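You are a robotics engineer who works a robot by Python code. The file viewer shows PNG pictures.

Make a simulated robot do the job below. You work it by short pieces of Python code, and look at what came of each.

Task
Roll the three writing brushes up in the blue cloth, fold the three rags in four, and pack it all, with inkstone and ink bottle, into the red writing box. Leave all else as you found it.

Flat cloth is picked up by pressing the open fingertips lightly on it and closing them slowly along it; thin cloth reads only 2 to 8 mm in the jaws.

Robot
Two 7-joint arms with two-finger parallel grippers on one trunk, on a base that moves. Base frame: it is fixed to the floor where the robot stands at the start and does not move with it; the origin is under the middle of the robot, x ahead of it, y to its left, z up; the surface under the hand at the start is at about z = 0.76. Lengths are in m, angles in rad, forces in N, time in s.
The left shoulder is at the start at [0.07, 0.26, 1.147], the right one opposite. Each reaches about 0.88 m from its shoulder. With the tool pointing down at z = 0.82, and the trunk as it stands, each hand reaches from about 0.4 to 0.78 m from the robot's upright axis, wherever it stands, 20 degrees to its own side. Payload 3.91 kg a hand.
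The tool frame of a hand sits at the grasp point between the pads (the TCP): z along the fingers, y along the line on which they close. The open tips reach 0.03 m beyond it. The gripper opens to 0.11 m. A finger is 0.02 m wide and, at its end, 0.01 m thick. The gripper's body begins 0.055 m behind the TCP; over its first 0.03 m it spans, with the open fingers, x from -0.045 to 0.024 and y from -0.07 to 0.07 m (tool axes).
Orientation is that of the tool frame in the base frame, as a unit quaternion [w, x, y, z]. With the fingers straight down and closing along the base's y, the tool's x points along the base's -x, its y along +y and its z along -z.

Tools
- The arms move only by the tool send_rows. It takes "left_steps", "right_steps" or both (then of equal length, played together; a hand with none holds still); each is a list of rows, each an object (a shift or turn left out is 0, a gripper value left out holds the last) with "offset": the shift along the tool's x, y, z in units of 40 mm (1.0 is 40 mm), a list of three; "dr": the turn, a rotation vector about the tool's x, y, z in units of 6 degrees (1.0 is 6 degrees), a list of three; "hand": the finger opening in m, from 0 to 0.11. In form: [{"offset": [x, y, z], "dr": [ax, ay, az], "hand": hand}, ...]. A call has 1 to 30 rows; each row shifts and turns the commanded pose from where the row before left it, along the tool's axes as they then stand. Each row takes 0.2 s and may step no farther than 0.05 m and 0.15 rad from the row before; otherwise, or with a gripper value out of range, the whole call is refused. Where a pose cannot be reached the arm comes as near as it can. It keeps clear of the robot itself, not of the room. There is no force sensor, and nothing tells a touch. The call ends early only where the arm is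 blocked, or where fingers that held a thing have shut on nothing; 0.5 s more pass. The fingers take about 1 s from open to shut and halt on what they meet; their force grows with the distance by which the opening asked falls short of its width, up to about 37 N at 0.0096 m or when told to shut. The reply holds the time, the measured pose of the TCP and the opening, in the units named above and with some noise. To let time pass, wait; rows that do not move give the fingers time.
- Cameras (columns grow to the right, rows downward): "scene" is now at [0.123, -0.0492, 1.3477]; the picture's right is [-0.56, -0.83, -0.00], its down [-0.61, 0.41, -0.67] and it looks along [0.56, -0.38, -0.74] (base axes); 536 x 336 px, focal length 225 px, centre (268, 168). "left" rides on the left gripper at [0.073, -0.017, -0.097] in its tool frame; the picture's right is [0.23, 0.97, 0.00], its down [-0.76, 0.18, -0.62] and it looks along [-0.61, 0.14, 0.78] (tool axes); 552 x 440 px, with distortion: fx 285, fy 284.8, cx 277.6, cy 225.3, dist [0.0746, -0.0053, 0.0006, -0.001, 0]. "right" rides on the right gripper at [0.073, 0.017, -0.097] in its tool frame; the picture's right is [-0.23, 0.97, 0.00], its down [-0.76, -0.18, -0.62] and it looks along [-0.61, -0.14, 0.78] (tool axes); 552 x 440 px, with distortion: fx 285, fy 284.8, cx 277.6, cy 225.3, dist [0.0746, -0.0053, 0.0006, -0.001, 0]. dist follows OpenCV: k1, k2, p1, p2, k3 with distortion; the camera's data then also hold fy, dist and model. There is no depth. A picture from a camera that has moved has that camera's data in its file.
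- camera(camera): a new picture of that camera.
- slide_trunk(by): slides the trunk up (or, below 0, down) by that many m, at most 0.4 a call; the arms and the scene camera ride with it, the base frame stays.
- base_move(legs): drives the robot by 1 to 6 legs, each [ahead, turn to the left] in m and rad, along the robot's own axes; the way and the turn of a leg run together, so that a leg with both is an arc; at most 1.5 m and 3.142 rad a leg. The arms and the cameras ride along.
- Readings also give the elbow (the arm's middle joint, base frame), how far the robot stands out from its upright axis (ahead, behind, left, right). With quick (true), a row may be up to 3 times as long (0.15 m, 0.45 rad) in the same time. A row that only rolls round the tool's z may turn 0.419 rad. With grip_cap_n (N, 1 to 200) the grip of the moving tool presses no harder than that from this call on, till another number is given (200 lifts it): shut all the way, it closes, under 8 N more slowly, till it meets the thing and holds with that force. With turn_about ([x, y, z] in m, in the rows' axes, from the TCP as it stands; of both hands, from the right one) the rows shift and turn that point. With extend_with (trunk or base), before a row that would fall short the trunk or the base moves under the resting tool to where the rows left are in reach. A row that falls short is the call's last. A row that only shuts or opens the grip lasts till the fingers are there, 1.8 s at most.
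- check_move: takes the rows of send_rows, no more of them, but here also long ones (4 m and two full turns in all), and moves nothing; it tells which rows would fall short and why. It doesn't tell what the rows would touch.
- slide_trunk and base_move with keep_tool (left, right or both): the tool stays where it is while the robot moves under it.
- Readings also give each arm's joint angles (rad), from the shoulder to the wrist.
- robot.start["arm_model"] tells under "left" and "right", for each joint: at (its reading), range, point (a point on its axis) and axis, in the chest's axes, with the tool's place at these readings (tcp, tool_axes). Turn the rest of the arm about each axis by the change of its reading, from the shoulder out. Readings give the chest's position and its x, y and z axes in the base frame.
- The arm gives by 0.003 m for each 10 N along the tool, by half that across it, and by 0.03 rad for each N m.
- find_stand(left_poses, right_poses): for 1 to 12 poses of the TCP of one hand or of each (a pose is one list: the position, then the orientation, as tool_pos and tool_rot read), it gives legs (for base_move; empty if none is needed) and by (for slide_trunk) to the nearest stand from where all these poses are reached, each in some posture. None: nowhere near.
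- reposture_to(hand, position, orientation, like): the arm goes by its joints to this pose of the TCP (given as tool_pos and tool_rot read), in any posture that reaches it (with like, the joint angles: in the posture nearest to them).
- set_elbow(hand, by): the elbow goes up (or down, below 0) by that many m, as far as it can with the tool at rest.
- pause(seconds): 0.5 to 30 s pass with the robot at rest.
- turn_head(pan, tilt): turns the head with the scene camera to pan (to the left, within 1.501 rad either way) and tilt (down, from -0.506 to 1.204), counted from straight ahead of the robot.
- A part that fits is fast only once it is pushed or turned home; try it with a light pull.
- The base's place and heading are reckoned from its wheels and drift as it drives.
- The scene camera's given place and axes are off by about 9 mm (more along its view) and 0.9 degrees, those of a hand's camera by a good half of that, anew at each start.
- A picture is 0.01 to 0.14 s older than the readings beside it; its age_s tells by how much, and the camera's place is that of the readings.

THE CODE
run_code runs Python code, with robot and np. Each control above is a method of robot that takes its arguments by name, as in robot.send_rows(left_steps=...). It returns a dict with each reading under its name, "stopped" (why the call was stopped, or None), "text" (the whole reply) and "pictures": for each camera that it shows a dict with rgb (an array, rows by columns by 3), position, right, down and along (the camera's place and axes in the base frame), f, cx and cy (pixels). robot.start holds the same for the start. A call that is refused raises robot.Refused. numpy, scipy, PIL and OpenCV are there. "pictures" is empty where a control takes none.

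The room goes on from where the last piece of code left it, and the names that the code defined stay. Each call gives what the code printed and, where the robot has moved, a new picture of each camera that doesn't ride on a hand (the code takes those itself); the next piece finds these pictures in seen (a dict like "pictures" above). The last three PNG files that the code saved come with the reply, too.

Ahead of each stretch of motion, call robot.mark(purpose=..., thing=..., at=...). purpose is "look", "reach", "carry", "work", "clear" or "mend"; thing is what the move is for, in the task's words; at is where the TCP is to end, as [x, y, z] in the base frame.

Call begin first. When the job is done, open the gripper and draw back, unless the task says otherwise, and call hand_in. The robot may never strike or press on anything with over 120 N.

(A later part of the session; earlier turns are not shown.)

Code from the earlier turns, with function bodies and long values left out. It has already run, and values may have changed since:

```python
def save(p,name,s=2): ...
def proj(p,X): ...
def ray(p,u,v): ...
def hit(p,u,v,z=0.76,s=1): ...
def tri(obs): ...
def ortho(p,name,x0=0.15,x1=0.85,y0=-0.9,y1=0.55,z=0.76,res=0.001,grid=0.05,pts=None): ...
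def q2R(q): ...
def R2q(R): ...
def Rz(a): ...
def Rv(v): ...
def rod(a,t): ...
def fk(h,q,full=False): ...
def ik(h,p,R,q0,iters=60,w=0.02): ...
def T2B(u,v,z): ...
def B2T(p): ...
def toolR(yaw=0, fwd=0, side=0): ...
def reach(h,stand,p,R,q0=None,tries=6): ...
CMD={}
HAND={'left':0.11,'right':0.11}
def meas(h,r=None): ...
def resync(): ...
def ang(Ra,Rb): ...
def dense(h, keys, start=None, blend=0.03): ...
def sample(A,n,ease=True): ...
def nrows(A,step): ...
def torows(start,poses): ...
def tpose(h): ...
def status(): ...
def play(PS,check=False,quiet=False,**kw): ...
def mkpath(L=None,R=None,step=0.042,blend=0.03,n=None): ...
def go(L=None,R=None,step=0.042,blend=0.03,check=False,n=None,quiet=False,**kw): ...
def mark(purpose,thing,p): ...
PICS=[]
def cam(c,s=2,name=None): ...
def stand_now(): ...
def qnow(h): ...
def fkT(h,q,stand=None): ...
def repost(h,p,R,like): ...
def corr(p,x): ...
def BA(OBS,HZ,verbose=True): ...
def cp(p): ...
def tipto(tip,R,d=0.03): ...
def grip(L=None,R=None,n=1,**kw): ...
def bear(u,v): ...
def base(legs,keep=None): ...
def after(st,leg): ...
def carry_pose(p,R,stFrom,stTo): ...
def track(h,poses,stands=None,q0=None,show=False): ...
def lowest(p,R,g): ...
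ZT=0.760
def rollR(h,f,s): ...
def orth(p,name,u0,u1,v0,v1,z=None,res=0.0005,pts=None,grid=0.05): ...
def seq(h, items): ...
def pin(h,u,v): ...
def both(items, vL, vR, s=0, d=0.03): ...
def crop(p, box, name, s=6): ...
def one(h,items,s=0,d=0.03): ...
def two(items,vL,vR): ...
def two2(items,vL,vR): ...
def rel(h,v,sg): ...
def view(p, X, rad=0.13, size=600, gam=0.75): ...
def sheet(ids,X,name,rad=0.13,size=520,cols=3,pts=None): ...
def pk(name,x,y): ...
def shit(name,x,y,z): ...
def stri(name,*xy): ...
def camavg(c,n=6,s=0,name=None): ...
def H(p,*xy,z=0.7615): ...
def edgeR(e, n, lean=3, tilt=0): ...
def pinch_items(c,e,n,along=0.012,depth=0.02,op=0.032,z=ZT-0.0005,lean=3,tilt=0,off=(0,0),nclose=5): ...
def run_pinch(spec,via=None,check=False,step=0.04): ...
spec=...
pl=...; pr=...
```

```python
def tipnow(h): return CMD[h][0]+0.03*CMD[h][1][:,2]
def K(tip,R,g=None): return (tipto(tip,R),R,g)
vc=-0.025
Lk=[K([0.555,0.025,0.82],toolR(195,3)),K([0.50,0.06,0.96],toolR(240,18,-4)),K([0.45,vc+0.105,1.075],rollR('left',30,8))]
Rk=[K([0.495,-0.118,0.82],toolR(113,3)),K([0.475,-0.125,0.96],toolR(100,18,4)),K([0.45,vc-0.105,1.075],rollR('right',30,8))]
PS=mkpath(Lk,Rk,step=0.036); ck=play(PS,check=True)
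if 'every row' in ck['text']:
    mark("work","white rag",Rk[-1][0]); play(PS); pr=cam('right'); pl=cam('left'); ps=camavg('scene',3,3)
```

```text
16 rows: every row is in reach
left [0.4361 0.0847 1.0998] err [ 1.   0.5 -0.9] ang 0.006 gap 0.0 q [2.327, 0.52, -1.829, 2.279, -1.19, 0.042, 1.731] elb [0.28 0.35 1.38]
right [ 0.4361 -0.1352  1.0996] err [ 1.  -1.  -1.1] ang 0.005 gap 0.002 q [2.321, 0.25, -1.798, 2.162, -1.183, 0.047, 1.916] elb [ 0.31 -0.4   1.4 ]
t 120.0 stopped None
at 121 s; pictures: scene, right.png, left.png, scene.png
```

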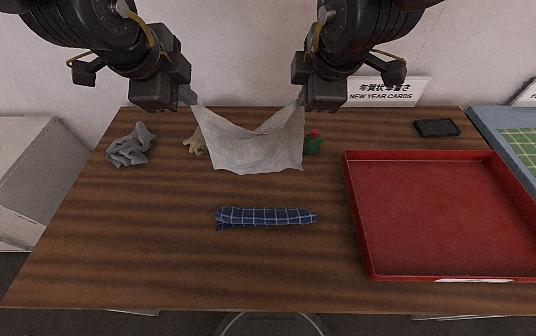

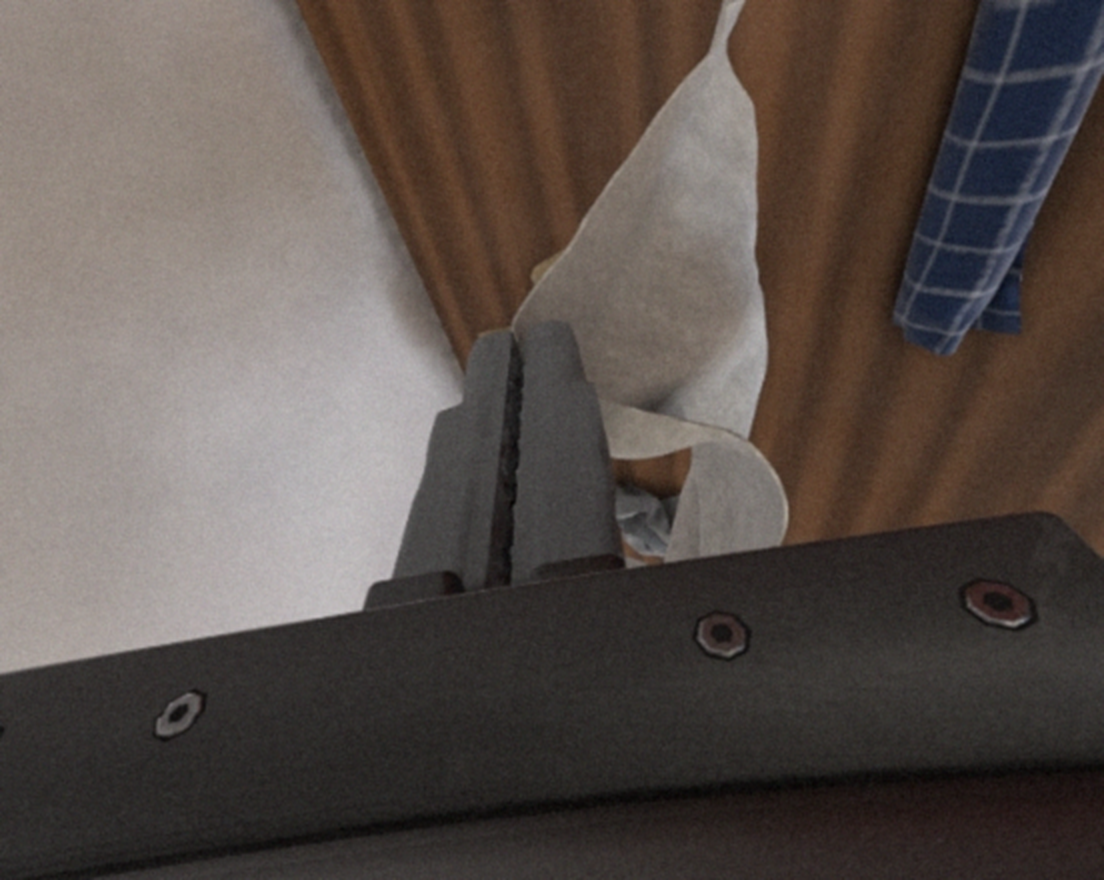

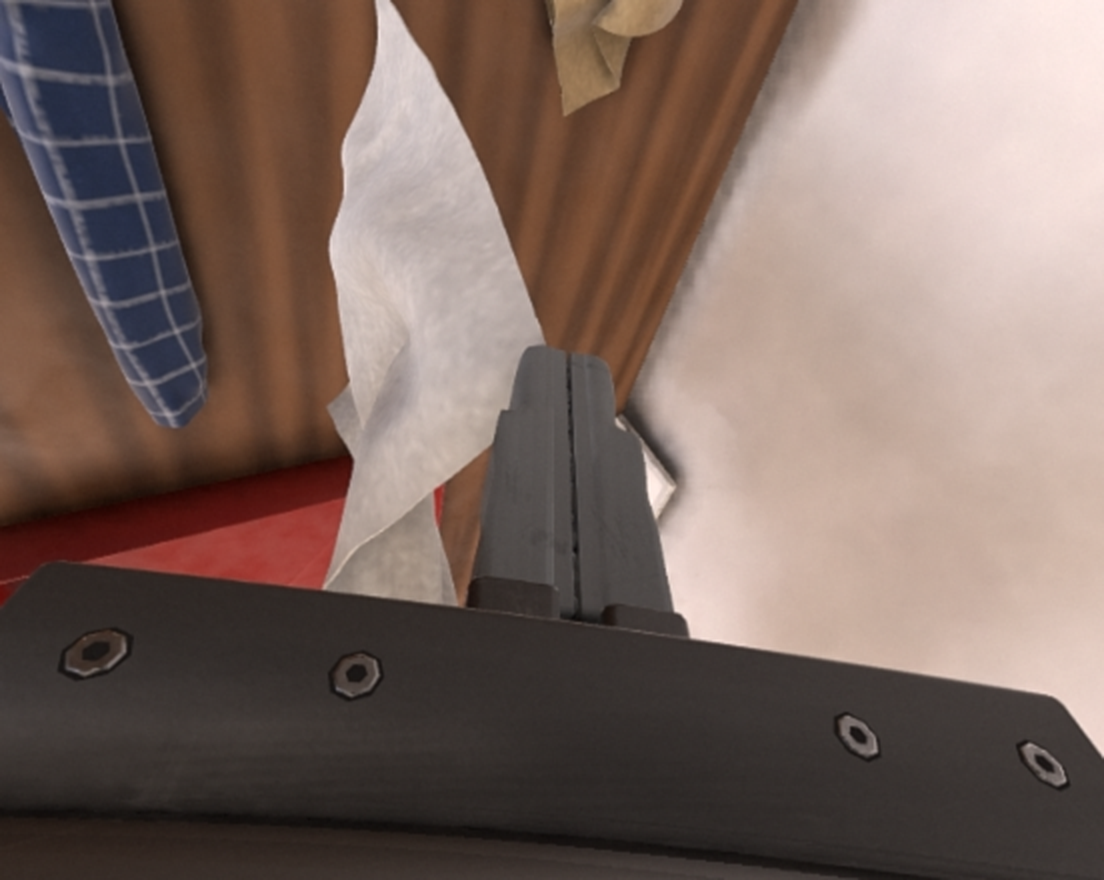

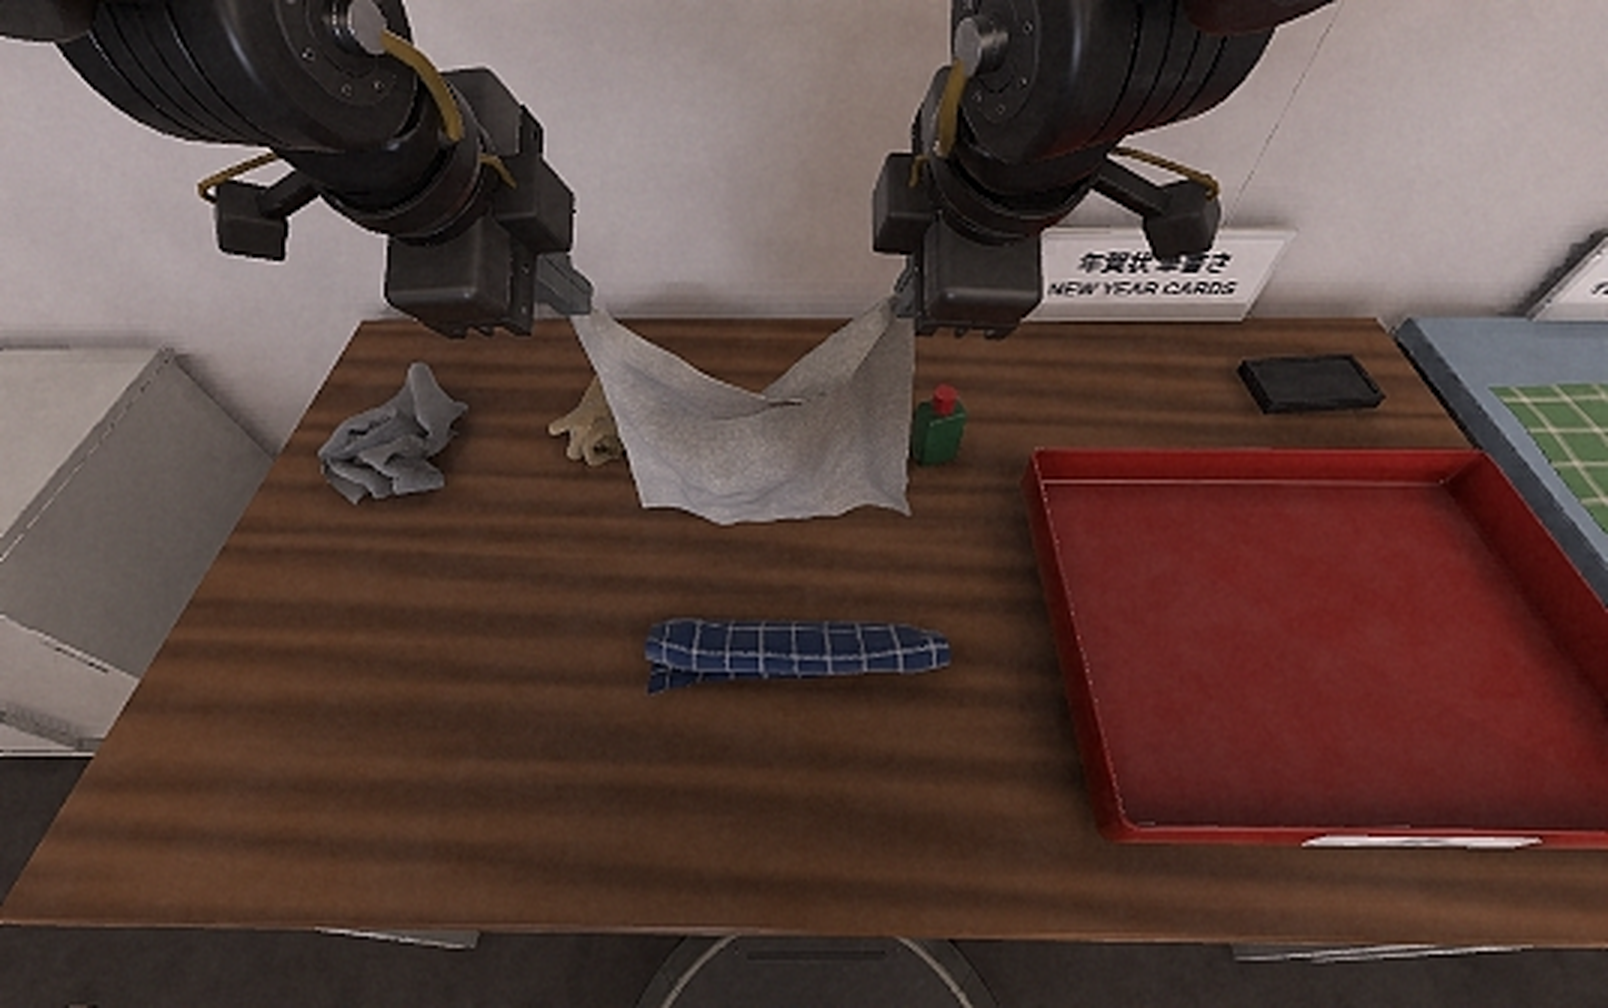

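```python
def hitu(p,x,y,u,s=3):
    c=cp(p); d=ray(c,(x+.5)/s-.5,(y+.5)/s-.5); return c['position']+d*(u-c['position'][0])/d[0]
for nm,xy in dict(TL=(575,318),TL2=(592,306),TR=(895,296),TR2=(912,318),sag=(770,397),BL=(643,506),BR=(911,515),Bm=(725,524)).items(): print(nm,np.round(hitu(ps,*xy,0.45),3))
print(tipnow('left'),tipnow('right'))
print('BR',tri([(cp(ps),911,515,3),(cp(pl),327,407,2)]))
print('sag',tri([(cp(ps),790,404,3),(cp(pr),750,440,2)]))
crop(ps,(170,75,230,125),'c1.png',14); crop(ps,(275,75,335,125),'c2.png',14); crop(pl,(235,140,325,230),'c3.png',9)
```

```text
TL [0.45  0.088 1.058]
TL2 [0.45  0.074 1.068]
TR [ 0.45  -0.12   1.076]
TR2 [ 0.45  -0.133  1.059]
sag [ 0.45  -0.037  0.987]
BL [0.45  0.087 0.847]
BR [ 0.45  -0.158  0.837]
Bm [0.45  0.015 0.82 ]
[0.45  0.08  1.075] [ 0.45  -0.13   1.075]
BR (array([ 0.44548094, -0.1549926 ,  0.83335622]), [np.float64(0.0066), np.float64(0.0066)])
sag (array([ 0.41424829, -0.0541404 ,  1.01451356]), [np.float64(0.0014), np.float64(0.0014)])
at 121 s; pictures: c1.png, c2.png, c3.png
```

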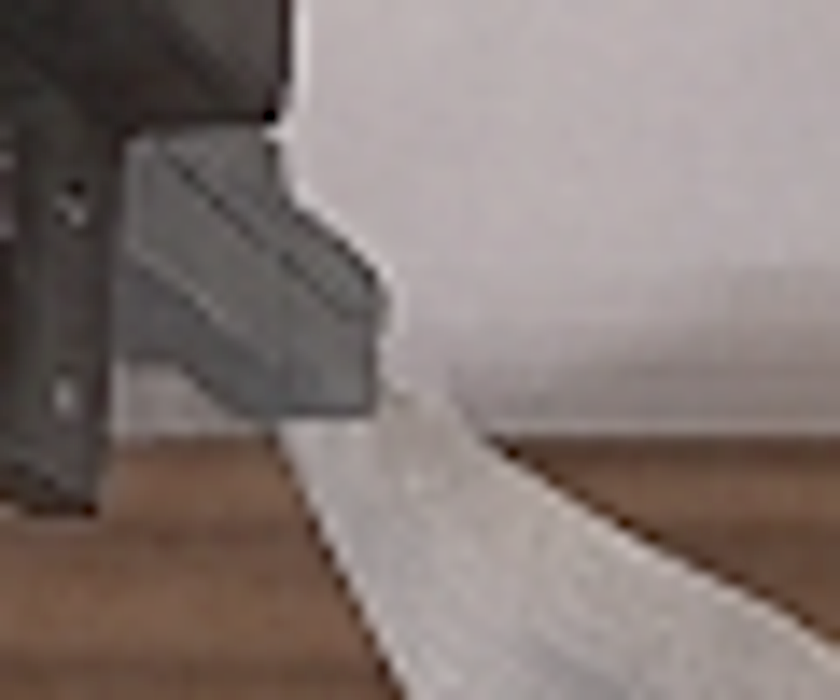

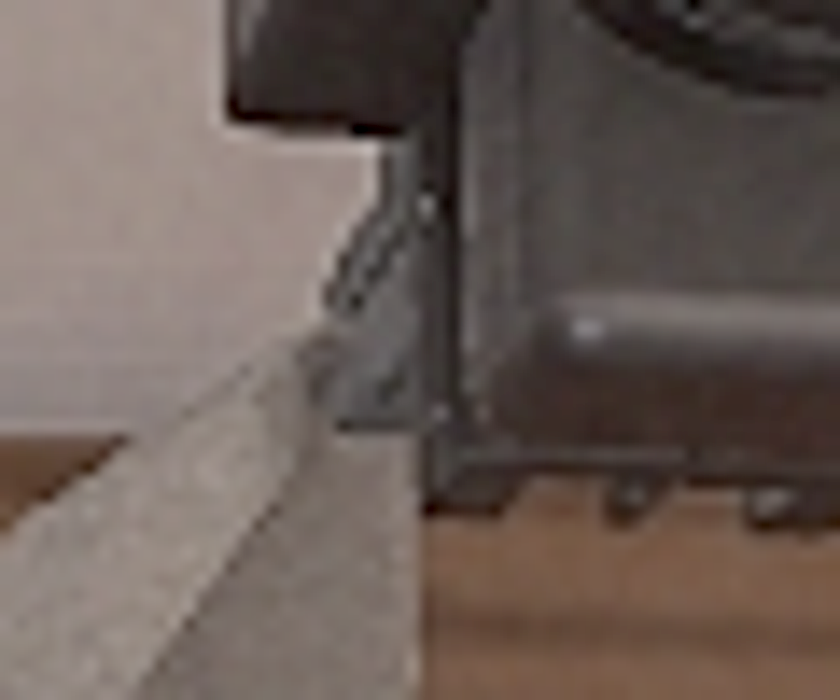

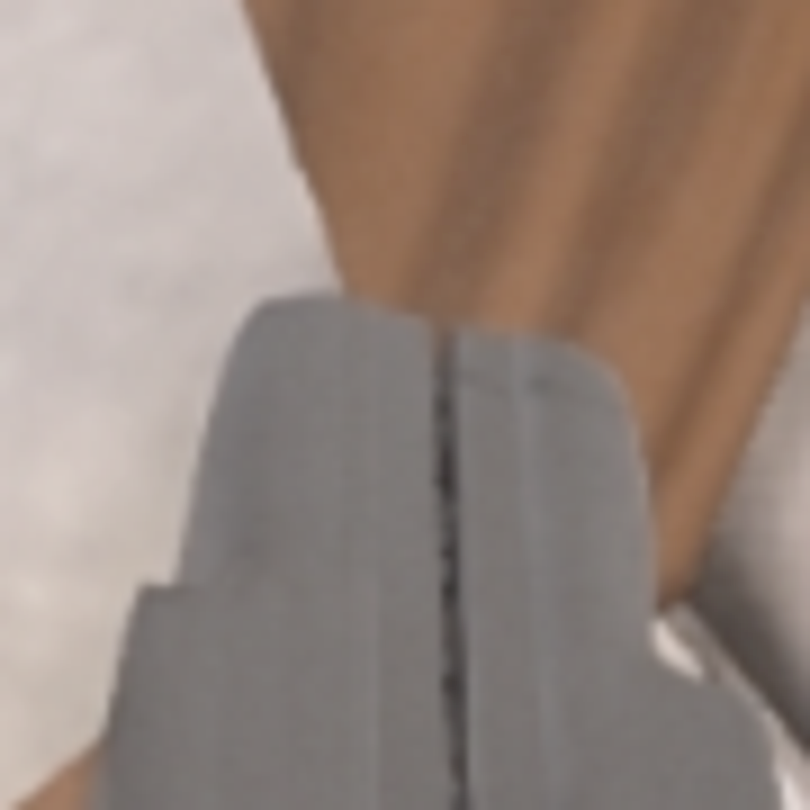

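```python
def pair(u,z,f,w,vc,s=8,g=None):
    return K([u,vc+w/2,z],rollR('left',f,s),g),K([u,vc-w/2,z],rollR('right',f,s),g)
def pairs(lst):
    a=[pair(*x) for x in lst]; return [x[0] for x in a],[x[1] for x in a]
w=0.244
Lk,Rk=pairs([(0.41,1.06,22,0.235,vc),(0.382,1.025,16,w,vc),(0.385,1.005,16,w,vc),(0.42,0.985,18,w,vc),(0.47,0.945,20,w,vc),(0.545,0.875,22,w,vc)])
PS=mkpath(Lk,Rk,step=0.017,blend=0.012); ck=play(PS,check=True)
if 'every row' in ck['text']:
    mark("work","white rag",Rk[-1][0]); play(PS); pr=cam('right'); pl=cam('left'); ps=camavg('scene',3,0); orth(ps,'o3.png',0.30,0.66,-0.24,0.18,res=0.0004,grid=0.02)
```

```text
20 rows: every row is in reach
left [0.5345 0.1009 0.9012] err [ 0.6 -0.2 -1.3] ang 0.008 gap 0.0 q [1.838, 0.492, -2.002, 1.864, -0.991, -0.192, 1.304] elb [0.36 0.34 1.23]
right [ 0.5348 -0.1524  0.9012] err [ 1.  -1.2 -1.3] ang 0.007 gap 0.002 q [1.852, 0.257, -2.014, 1.787, -0.991, -0.18, 1.494] elb [ 0.39 -0.4   1.24]
t 127.8 stopped None
at 129 s; pictures: scene, right.png, left.png, o3.png
```

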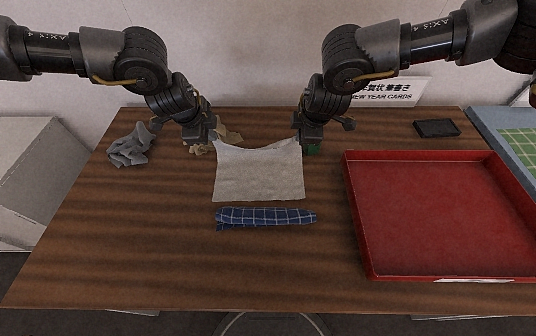

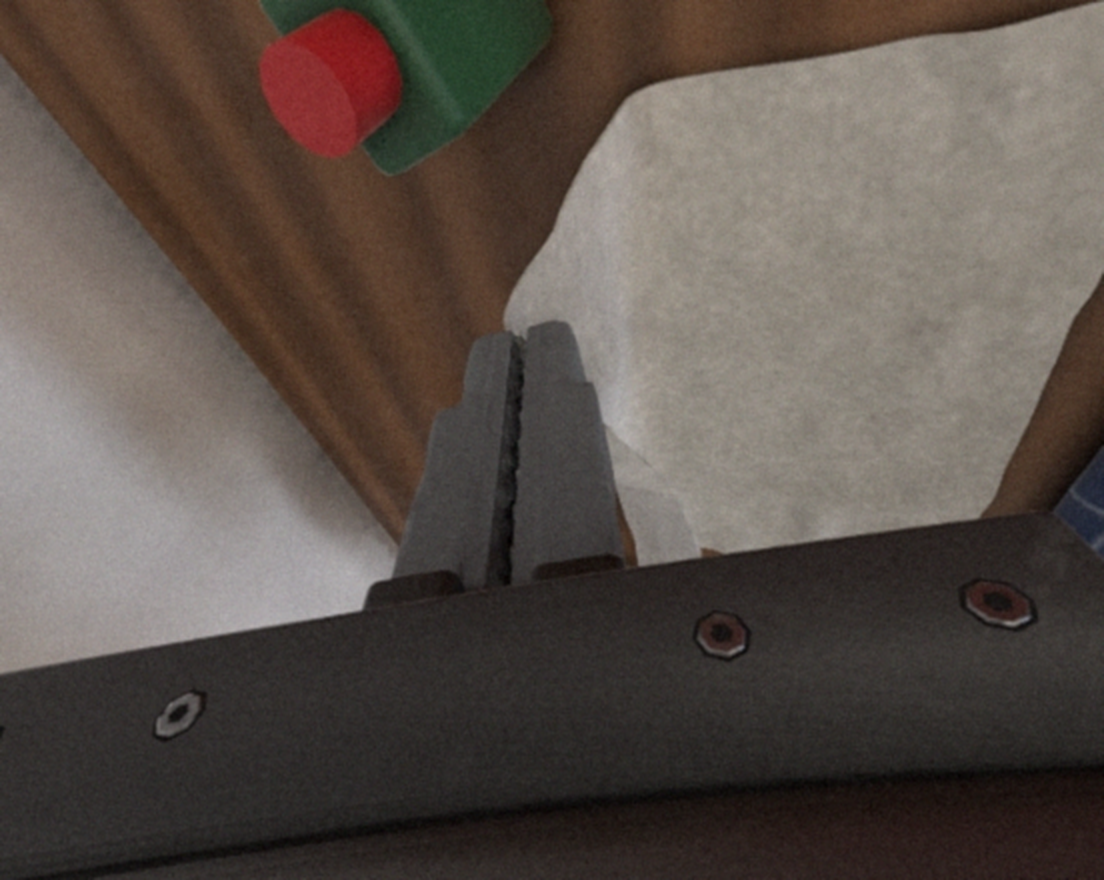

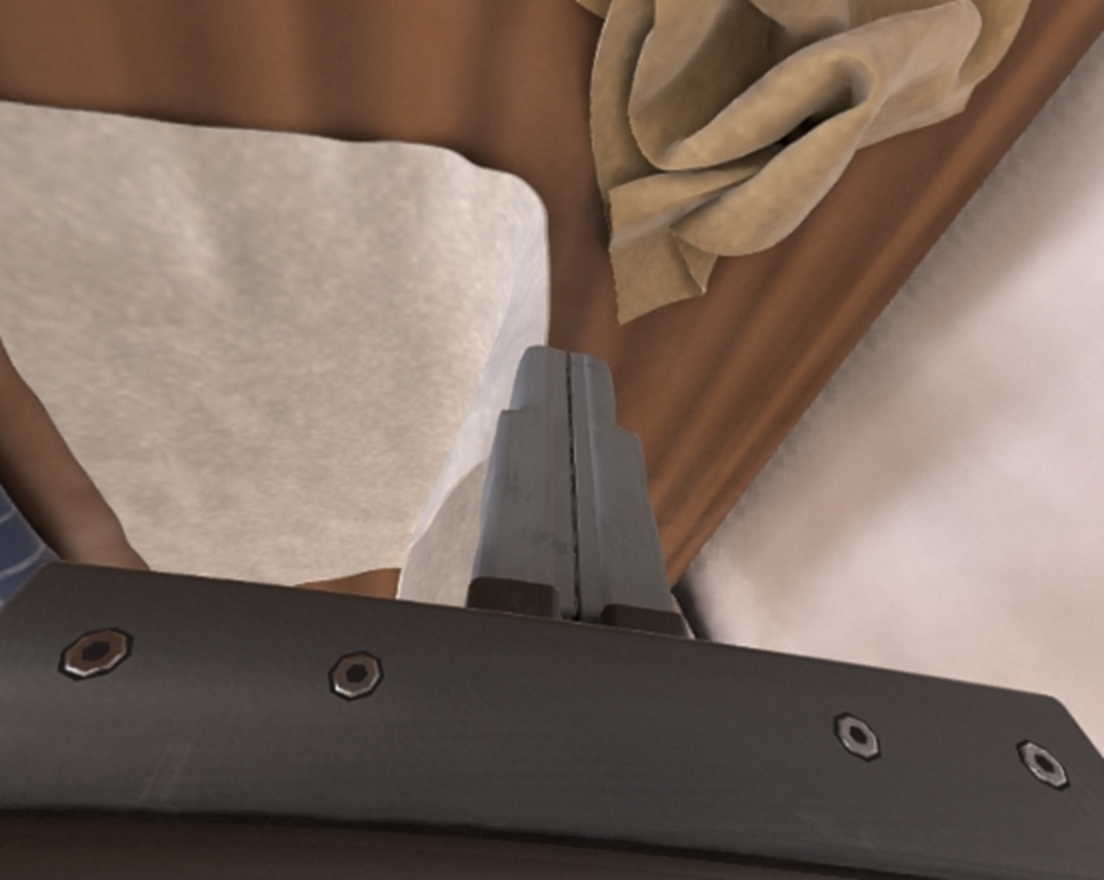

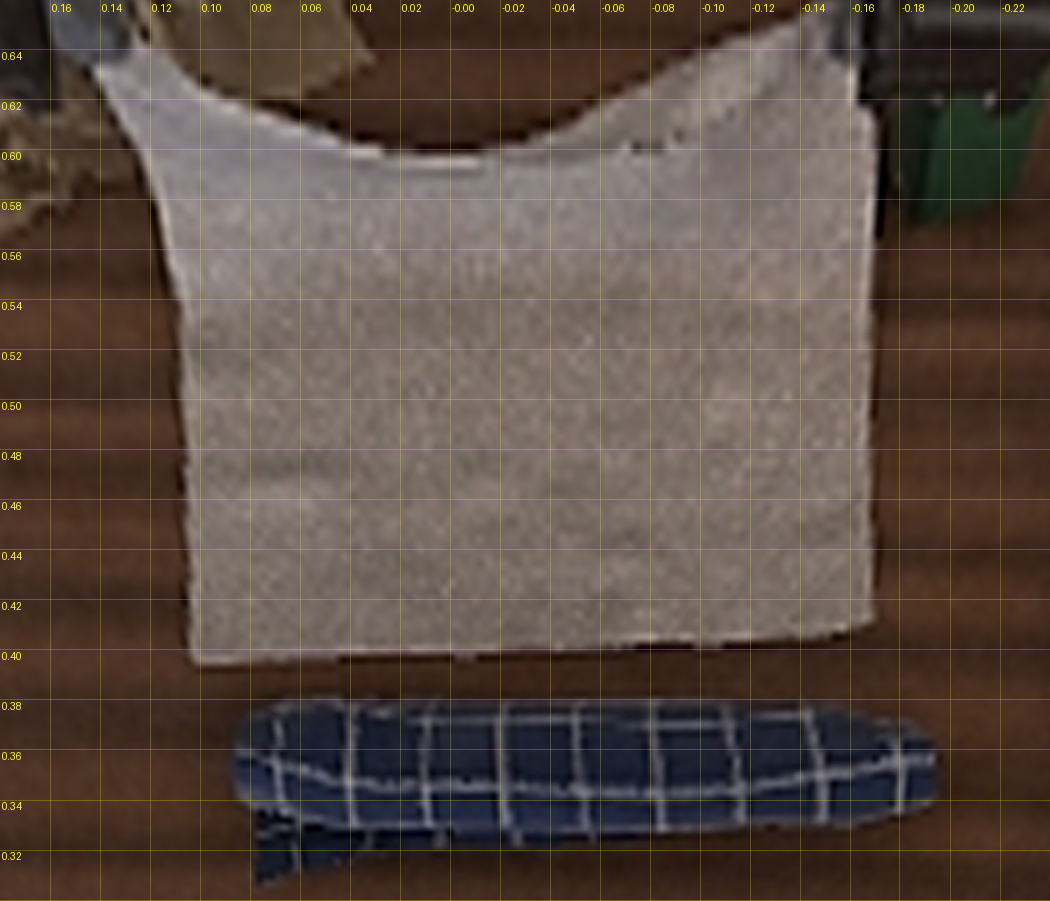

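```python
def pair2(uL,vL,uR,vR,z,f,s=8,g=None): return K([uL,vL,z],rollR('left',f,s),g),K([uR,vR,z],rollR('right',f,s),g)
def pairs2(lst):
    a=[pair2(*x) for x in lst]; return [x[0] for x in a],[x[1] for x in a]
Lk,Rk=pairs2([(0.50,0.098,0.505,-0.154,0.873,26,8),(0.45,0.099,0.462,-0.156,0.845,30,9),(0.415,0.10,0.43,-0.157,0.805,33,10),(0.398,0.10,0.415,-0.157,0.777,35,10)])
PS=mkpath(Lk,Rk,step=0.019,blend=0.012); ck=play(PS,check=True)
if 'every row' in ck['text']:
    mark("work","white rag",Rk[-1][0]); play(PS); pr=cam('right'); pl=cam('left'); ps=camavg('scene',3,0); orth(ps,'o3.png',0.30,0.66,-0.24,0.18,res=0.0004,grid=0.02)
```

```text
12 rows: every row is in reach
left [0.3823 0.1067 0.7998] err [ 1.2  1.5 -1.4] ang 0.003 gap 0.0 q [1.578, 0.476, -2.194, 2.386, -1.014, -1.059, 1.669] elb [0.37 0.34 1.13]
right [ 0.3987 -0.1624  0.8004] err [ 0.6 -0.2 -0.8] ang 0.003 gap 0.002 q [1.658, 0.068, -2.244, 2.257, -1.173, -0.941, 2.138] elb [ 0.41 -0.33  1.16]
t 135.0 stopped None
at 135 s; pictures: scene, right.png, left.png, o3.png
```

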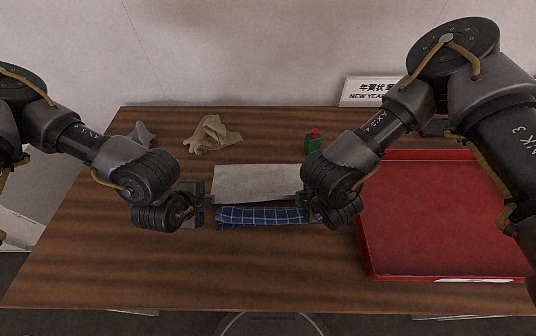

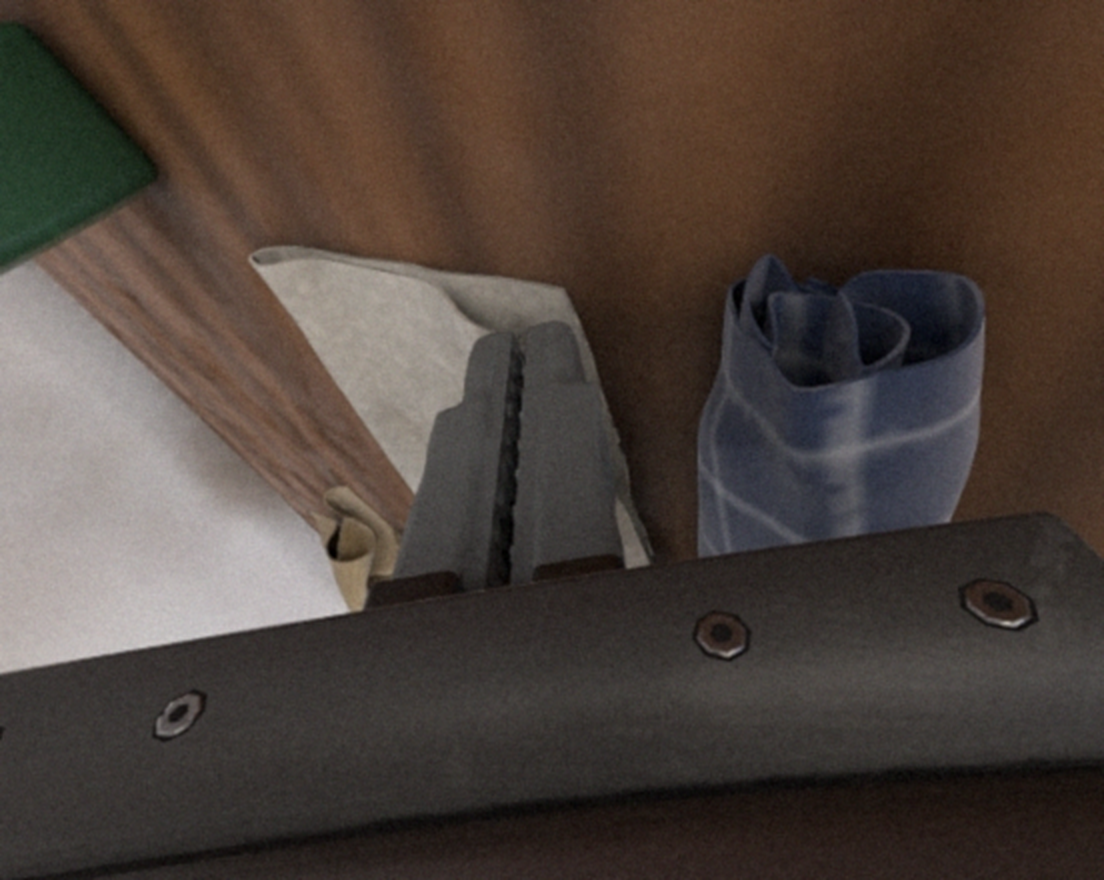

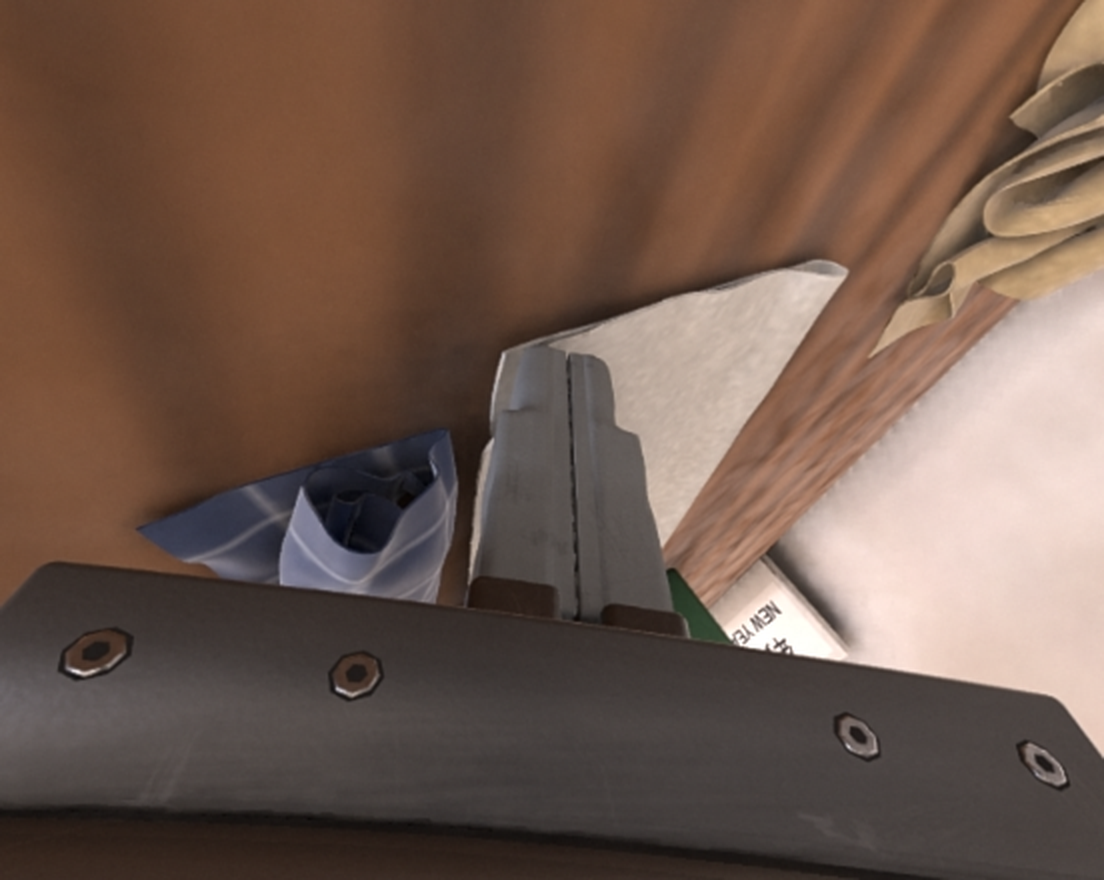

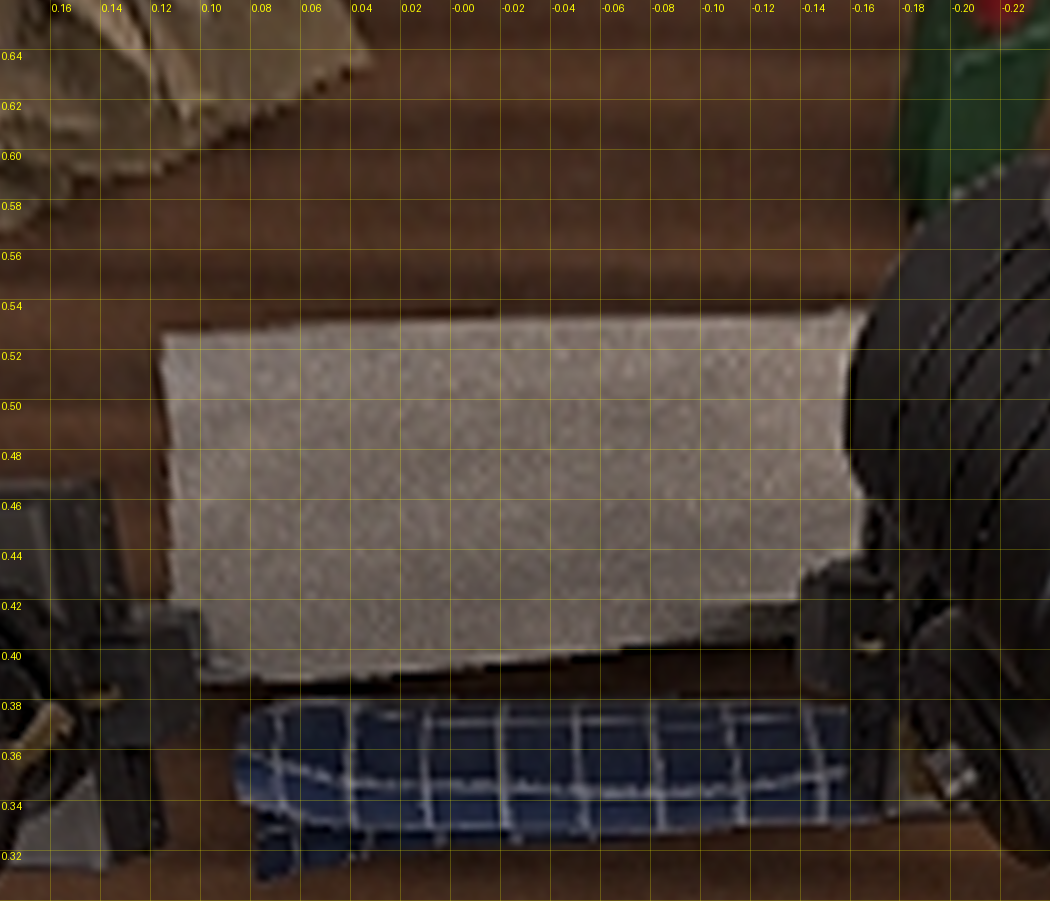

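```python
mark("clear","white rag",[0.42,-0.15,0.88])
PS={'left':one('left',[(0.398,0.10,0.779,35,0.014,1,10),(0.396,0.104,0.784,33,0.024,1,10),(0.388,0.115,0.80,28,0.032,1,9),(0.39,0.13,0.83,22,0.032,1,8),(0.40,0.15,0.86,16,0.032,1,6),(0.41,0.16,0.875,12,0.032,1,5)]),
    'right':one('right',[(0.415,-0.157,0.779,35,0.014,1,10),(0.412,-0.158,0.784,33,0.024,1,10),(0.402,-0.162,0.80,28,0.032,1,9),(0.402,-0.165,0.83,22,0.032,1,8),(0.41,-0.165,0.86,16,0.032,1,6),(0.42,-0.16,0.875,12,0.032,1,5)])}
play(PS); pr=cam('right'); pl=cam('left'); ps=camavg('scene',3,0); orth(ps,'o3.png',0.30,0.66,-0.24,0.18,res=0.0004,grid=0.02)
print('cap',tri([(cp(PICS[37]),933,335,3),(cp(PICS[24]),1528,698,3),(cp(PICS[7]),1375,465,3)]))
```

```text
left [0.405  0.1632 0.9032] err [ 1.2  0.6 -1. ] ang 0.007 gap 0.032 q [1.967, 0.667, -2.082, 2.281, -1.079, -0.129, 1.524] elb [0.32 0.4  1.25]
right [ 0.4153 -0.1641  0.9032] err [ 1.5 -1.5 -1. ] ang 0.007 gap 0.0317 q [1.937, 0.244, -2.005, 2.136, -1.07, -0.098, 1.843] elb [ 0.38 -0.4   1.27]
t 137.0 stopped None
cap (array([ 0.58053747, -0.19719208,  0.86427366]), [np.float64(0.0012), np.float64(0.0009), np.float64(0.0003)])
at 137 s; pictures: scene, right.png, left.png, o3.png
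```

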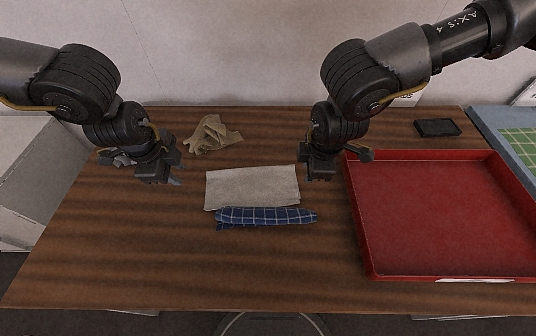

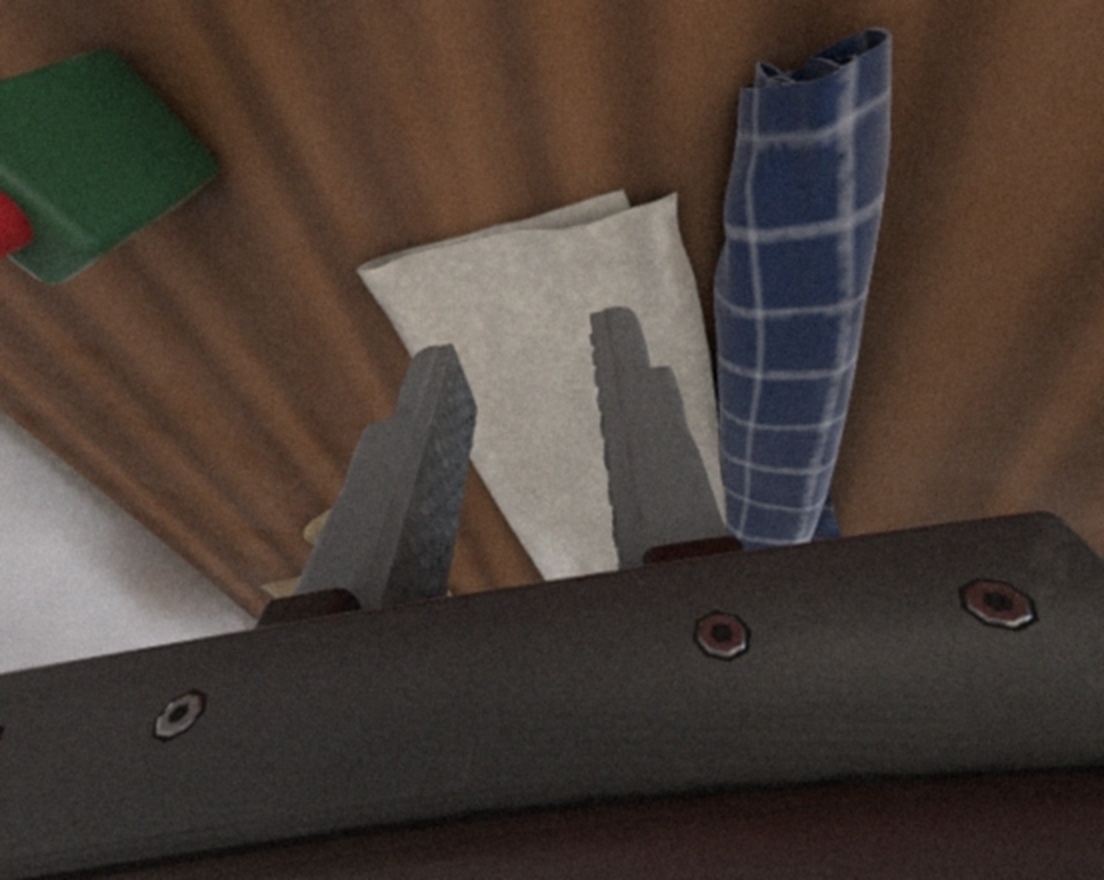

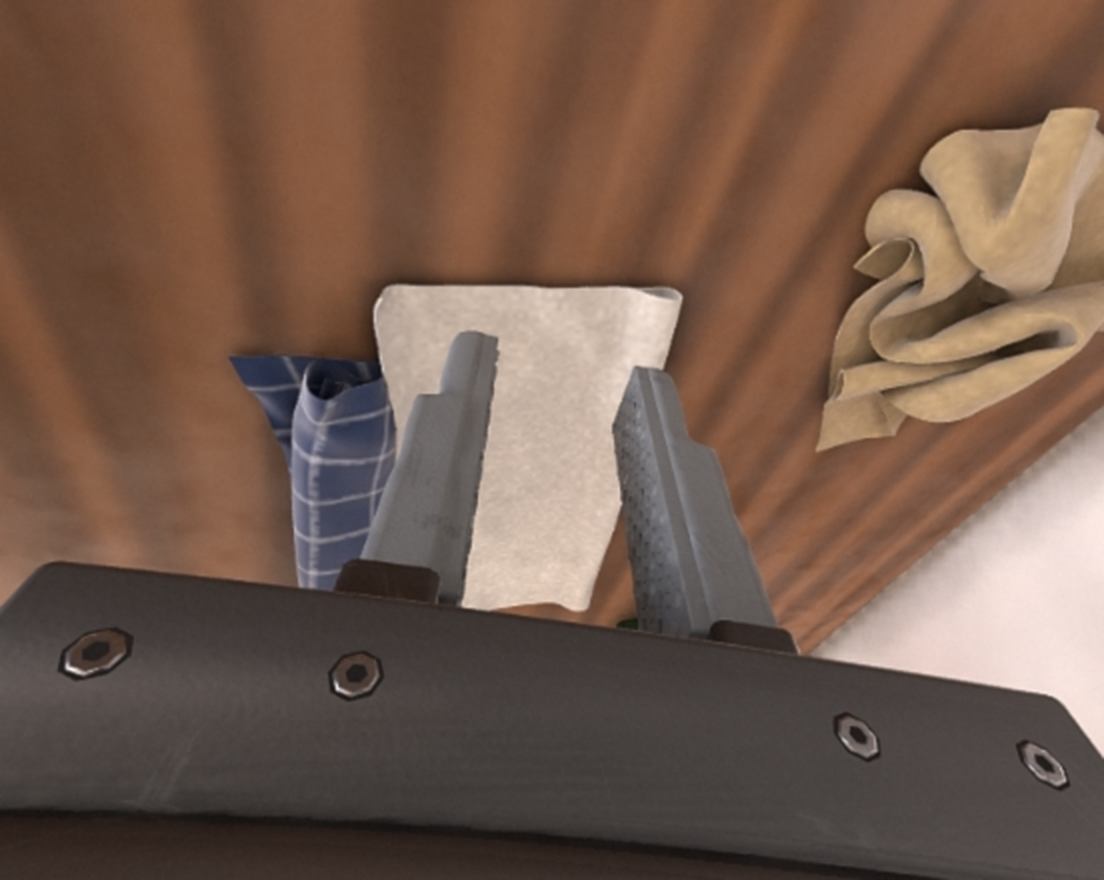

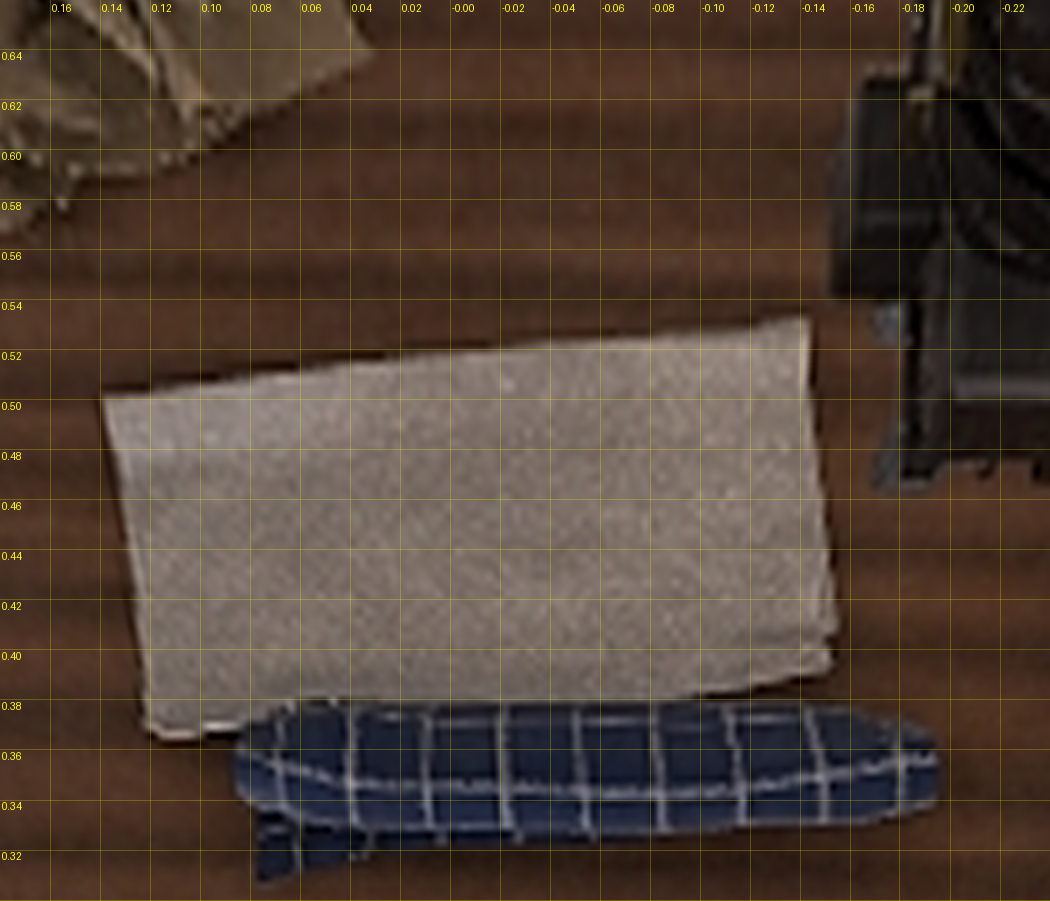

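```python
pl=camavg('left',4,0); pr=camavg('right',4,0)
crop(pl,(150,120,360,230),'c1.png',6)
orth(pl,'o1.png',0.30,0.56,-0.2,0.18,res=0.0003,grid=0.02,z=0.7625); orth(pr,'o2.png',0.30,0.56,-0.2,0.18,res=0.0003,grid=0.02,z=0.7625);
```

```text
at 137 s; pictures: c1.png, o1.png, o2.png
```

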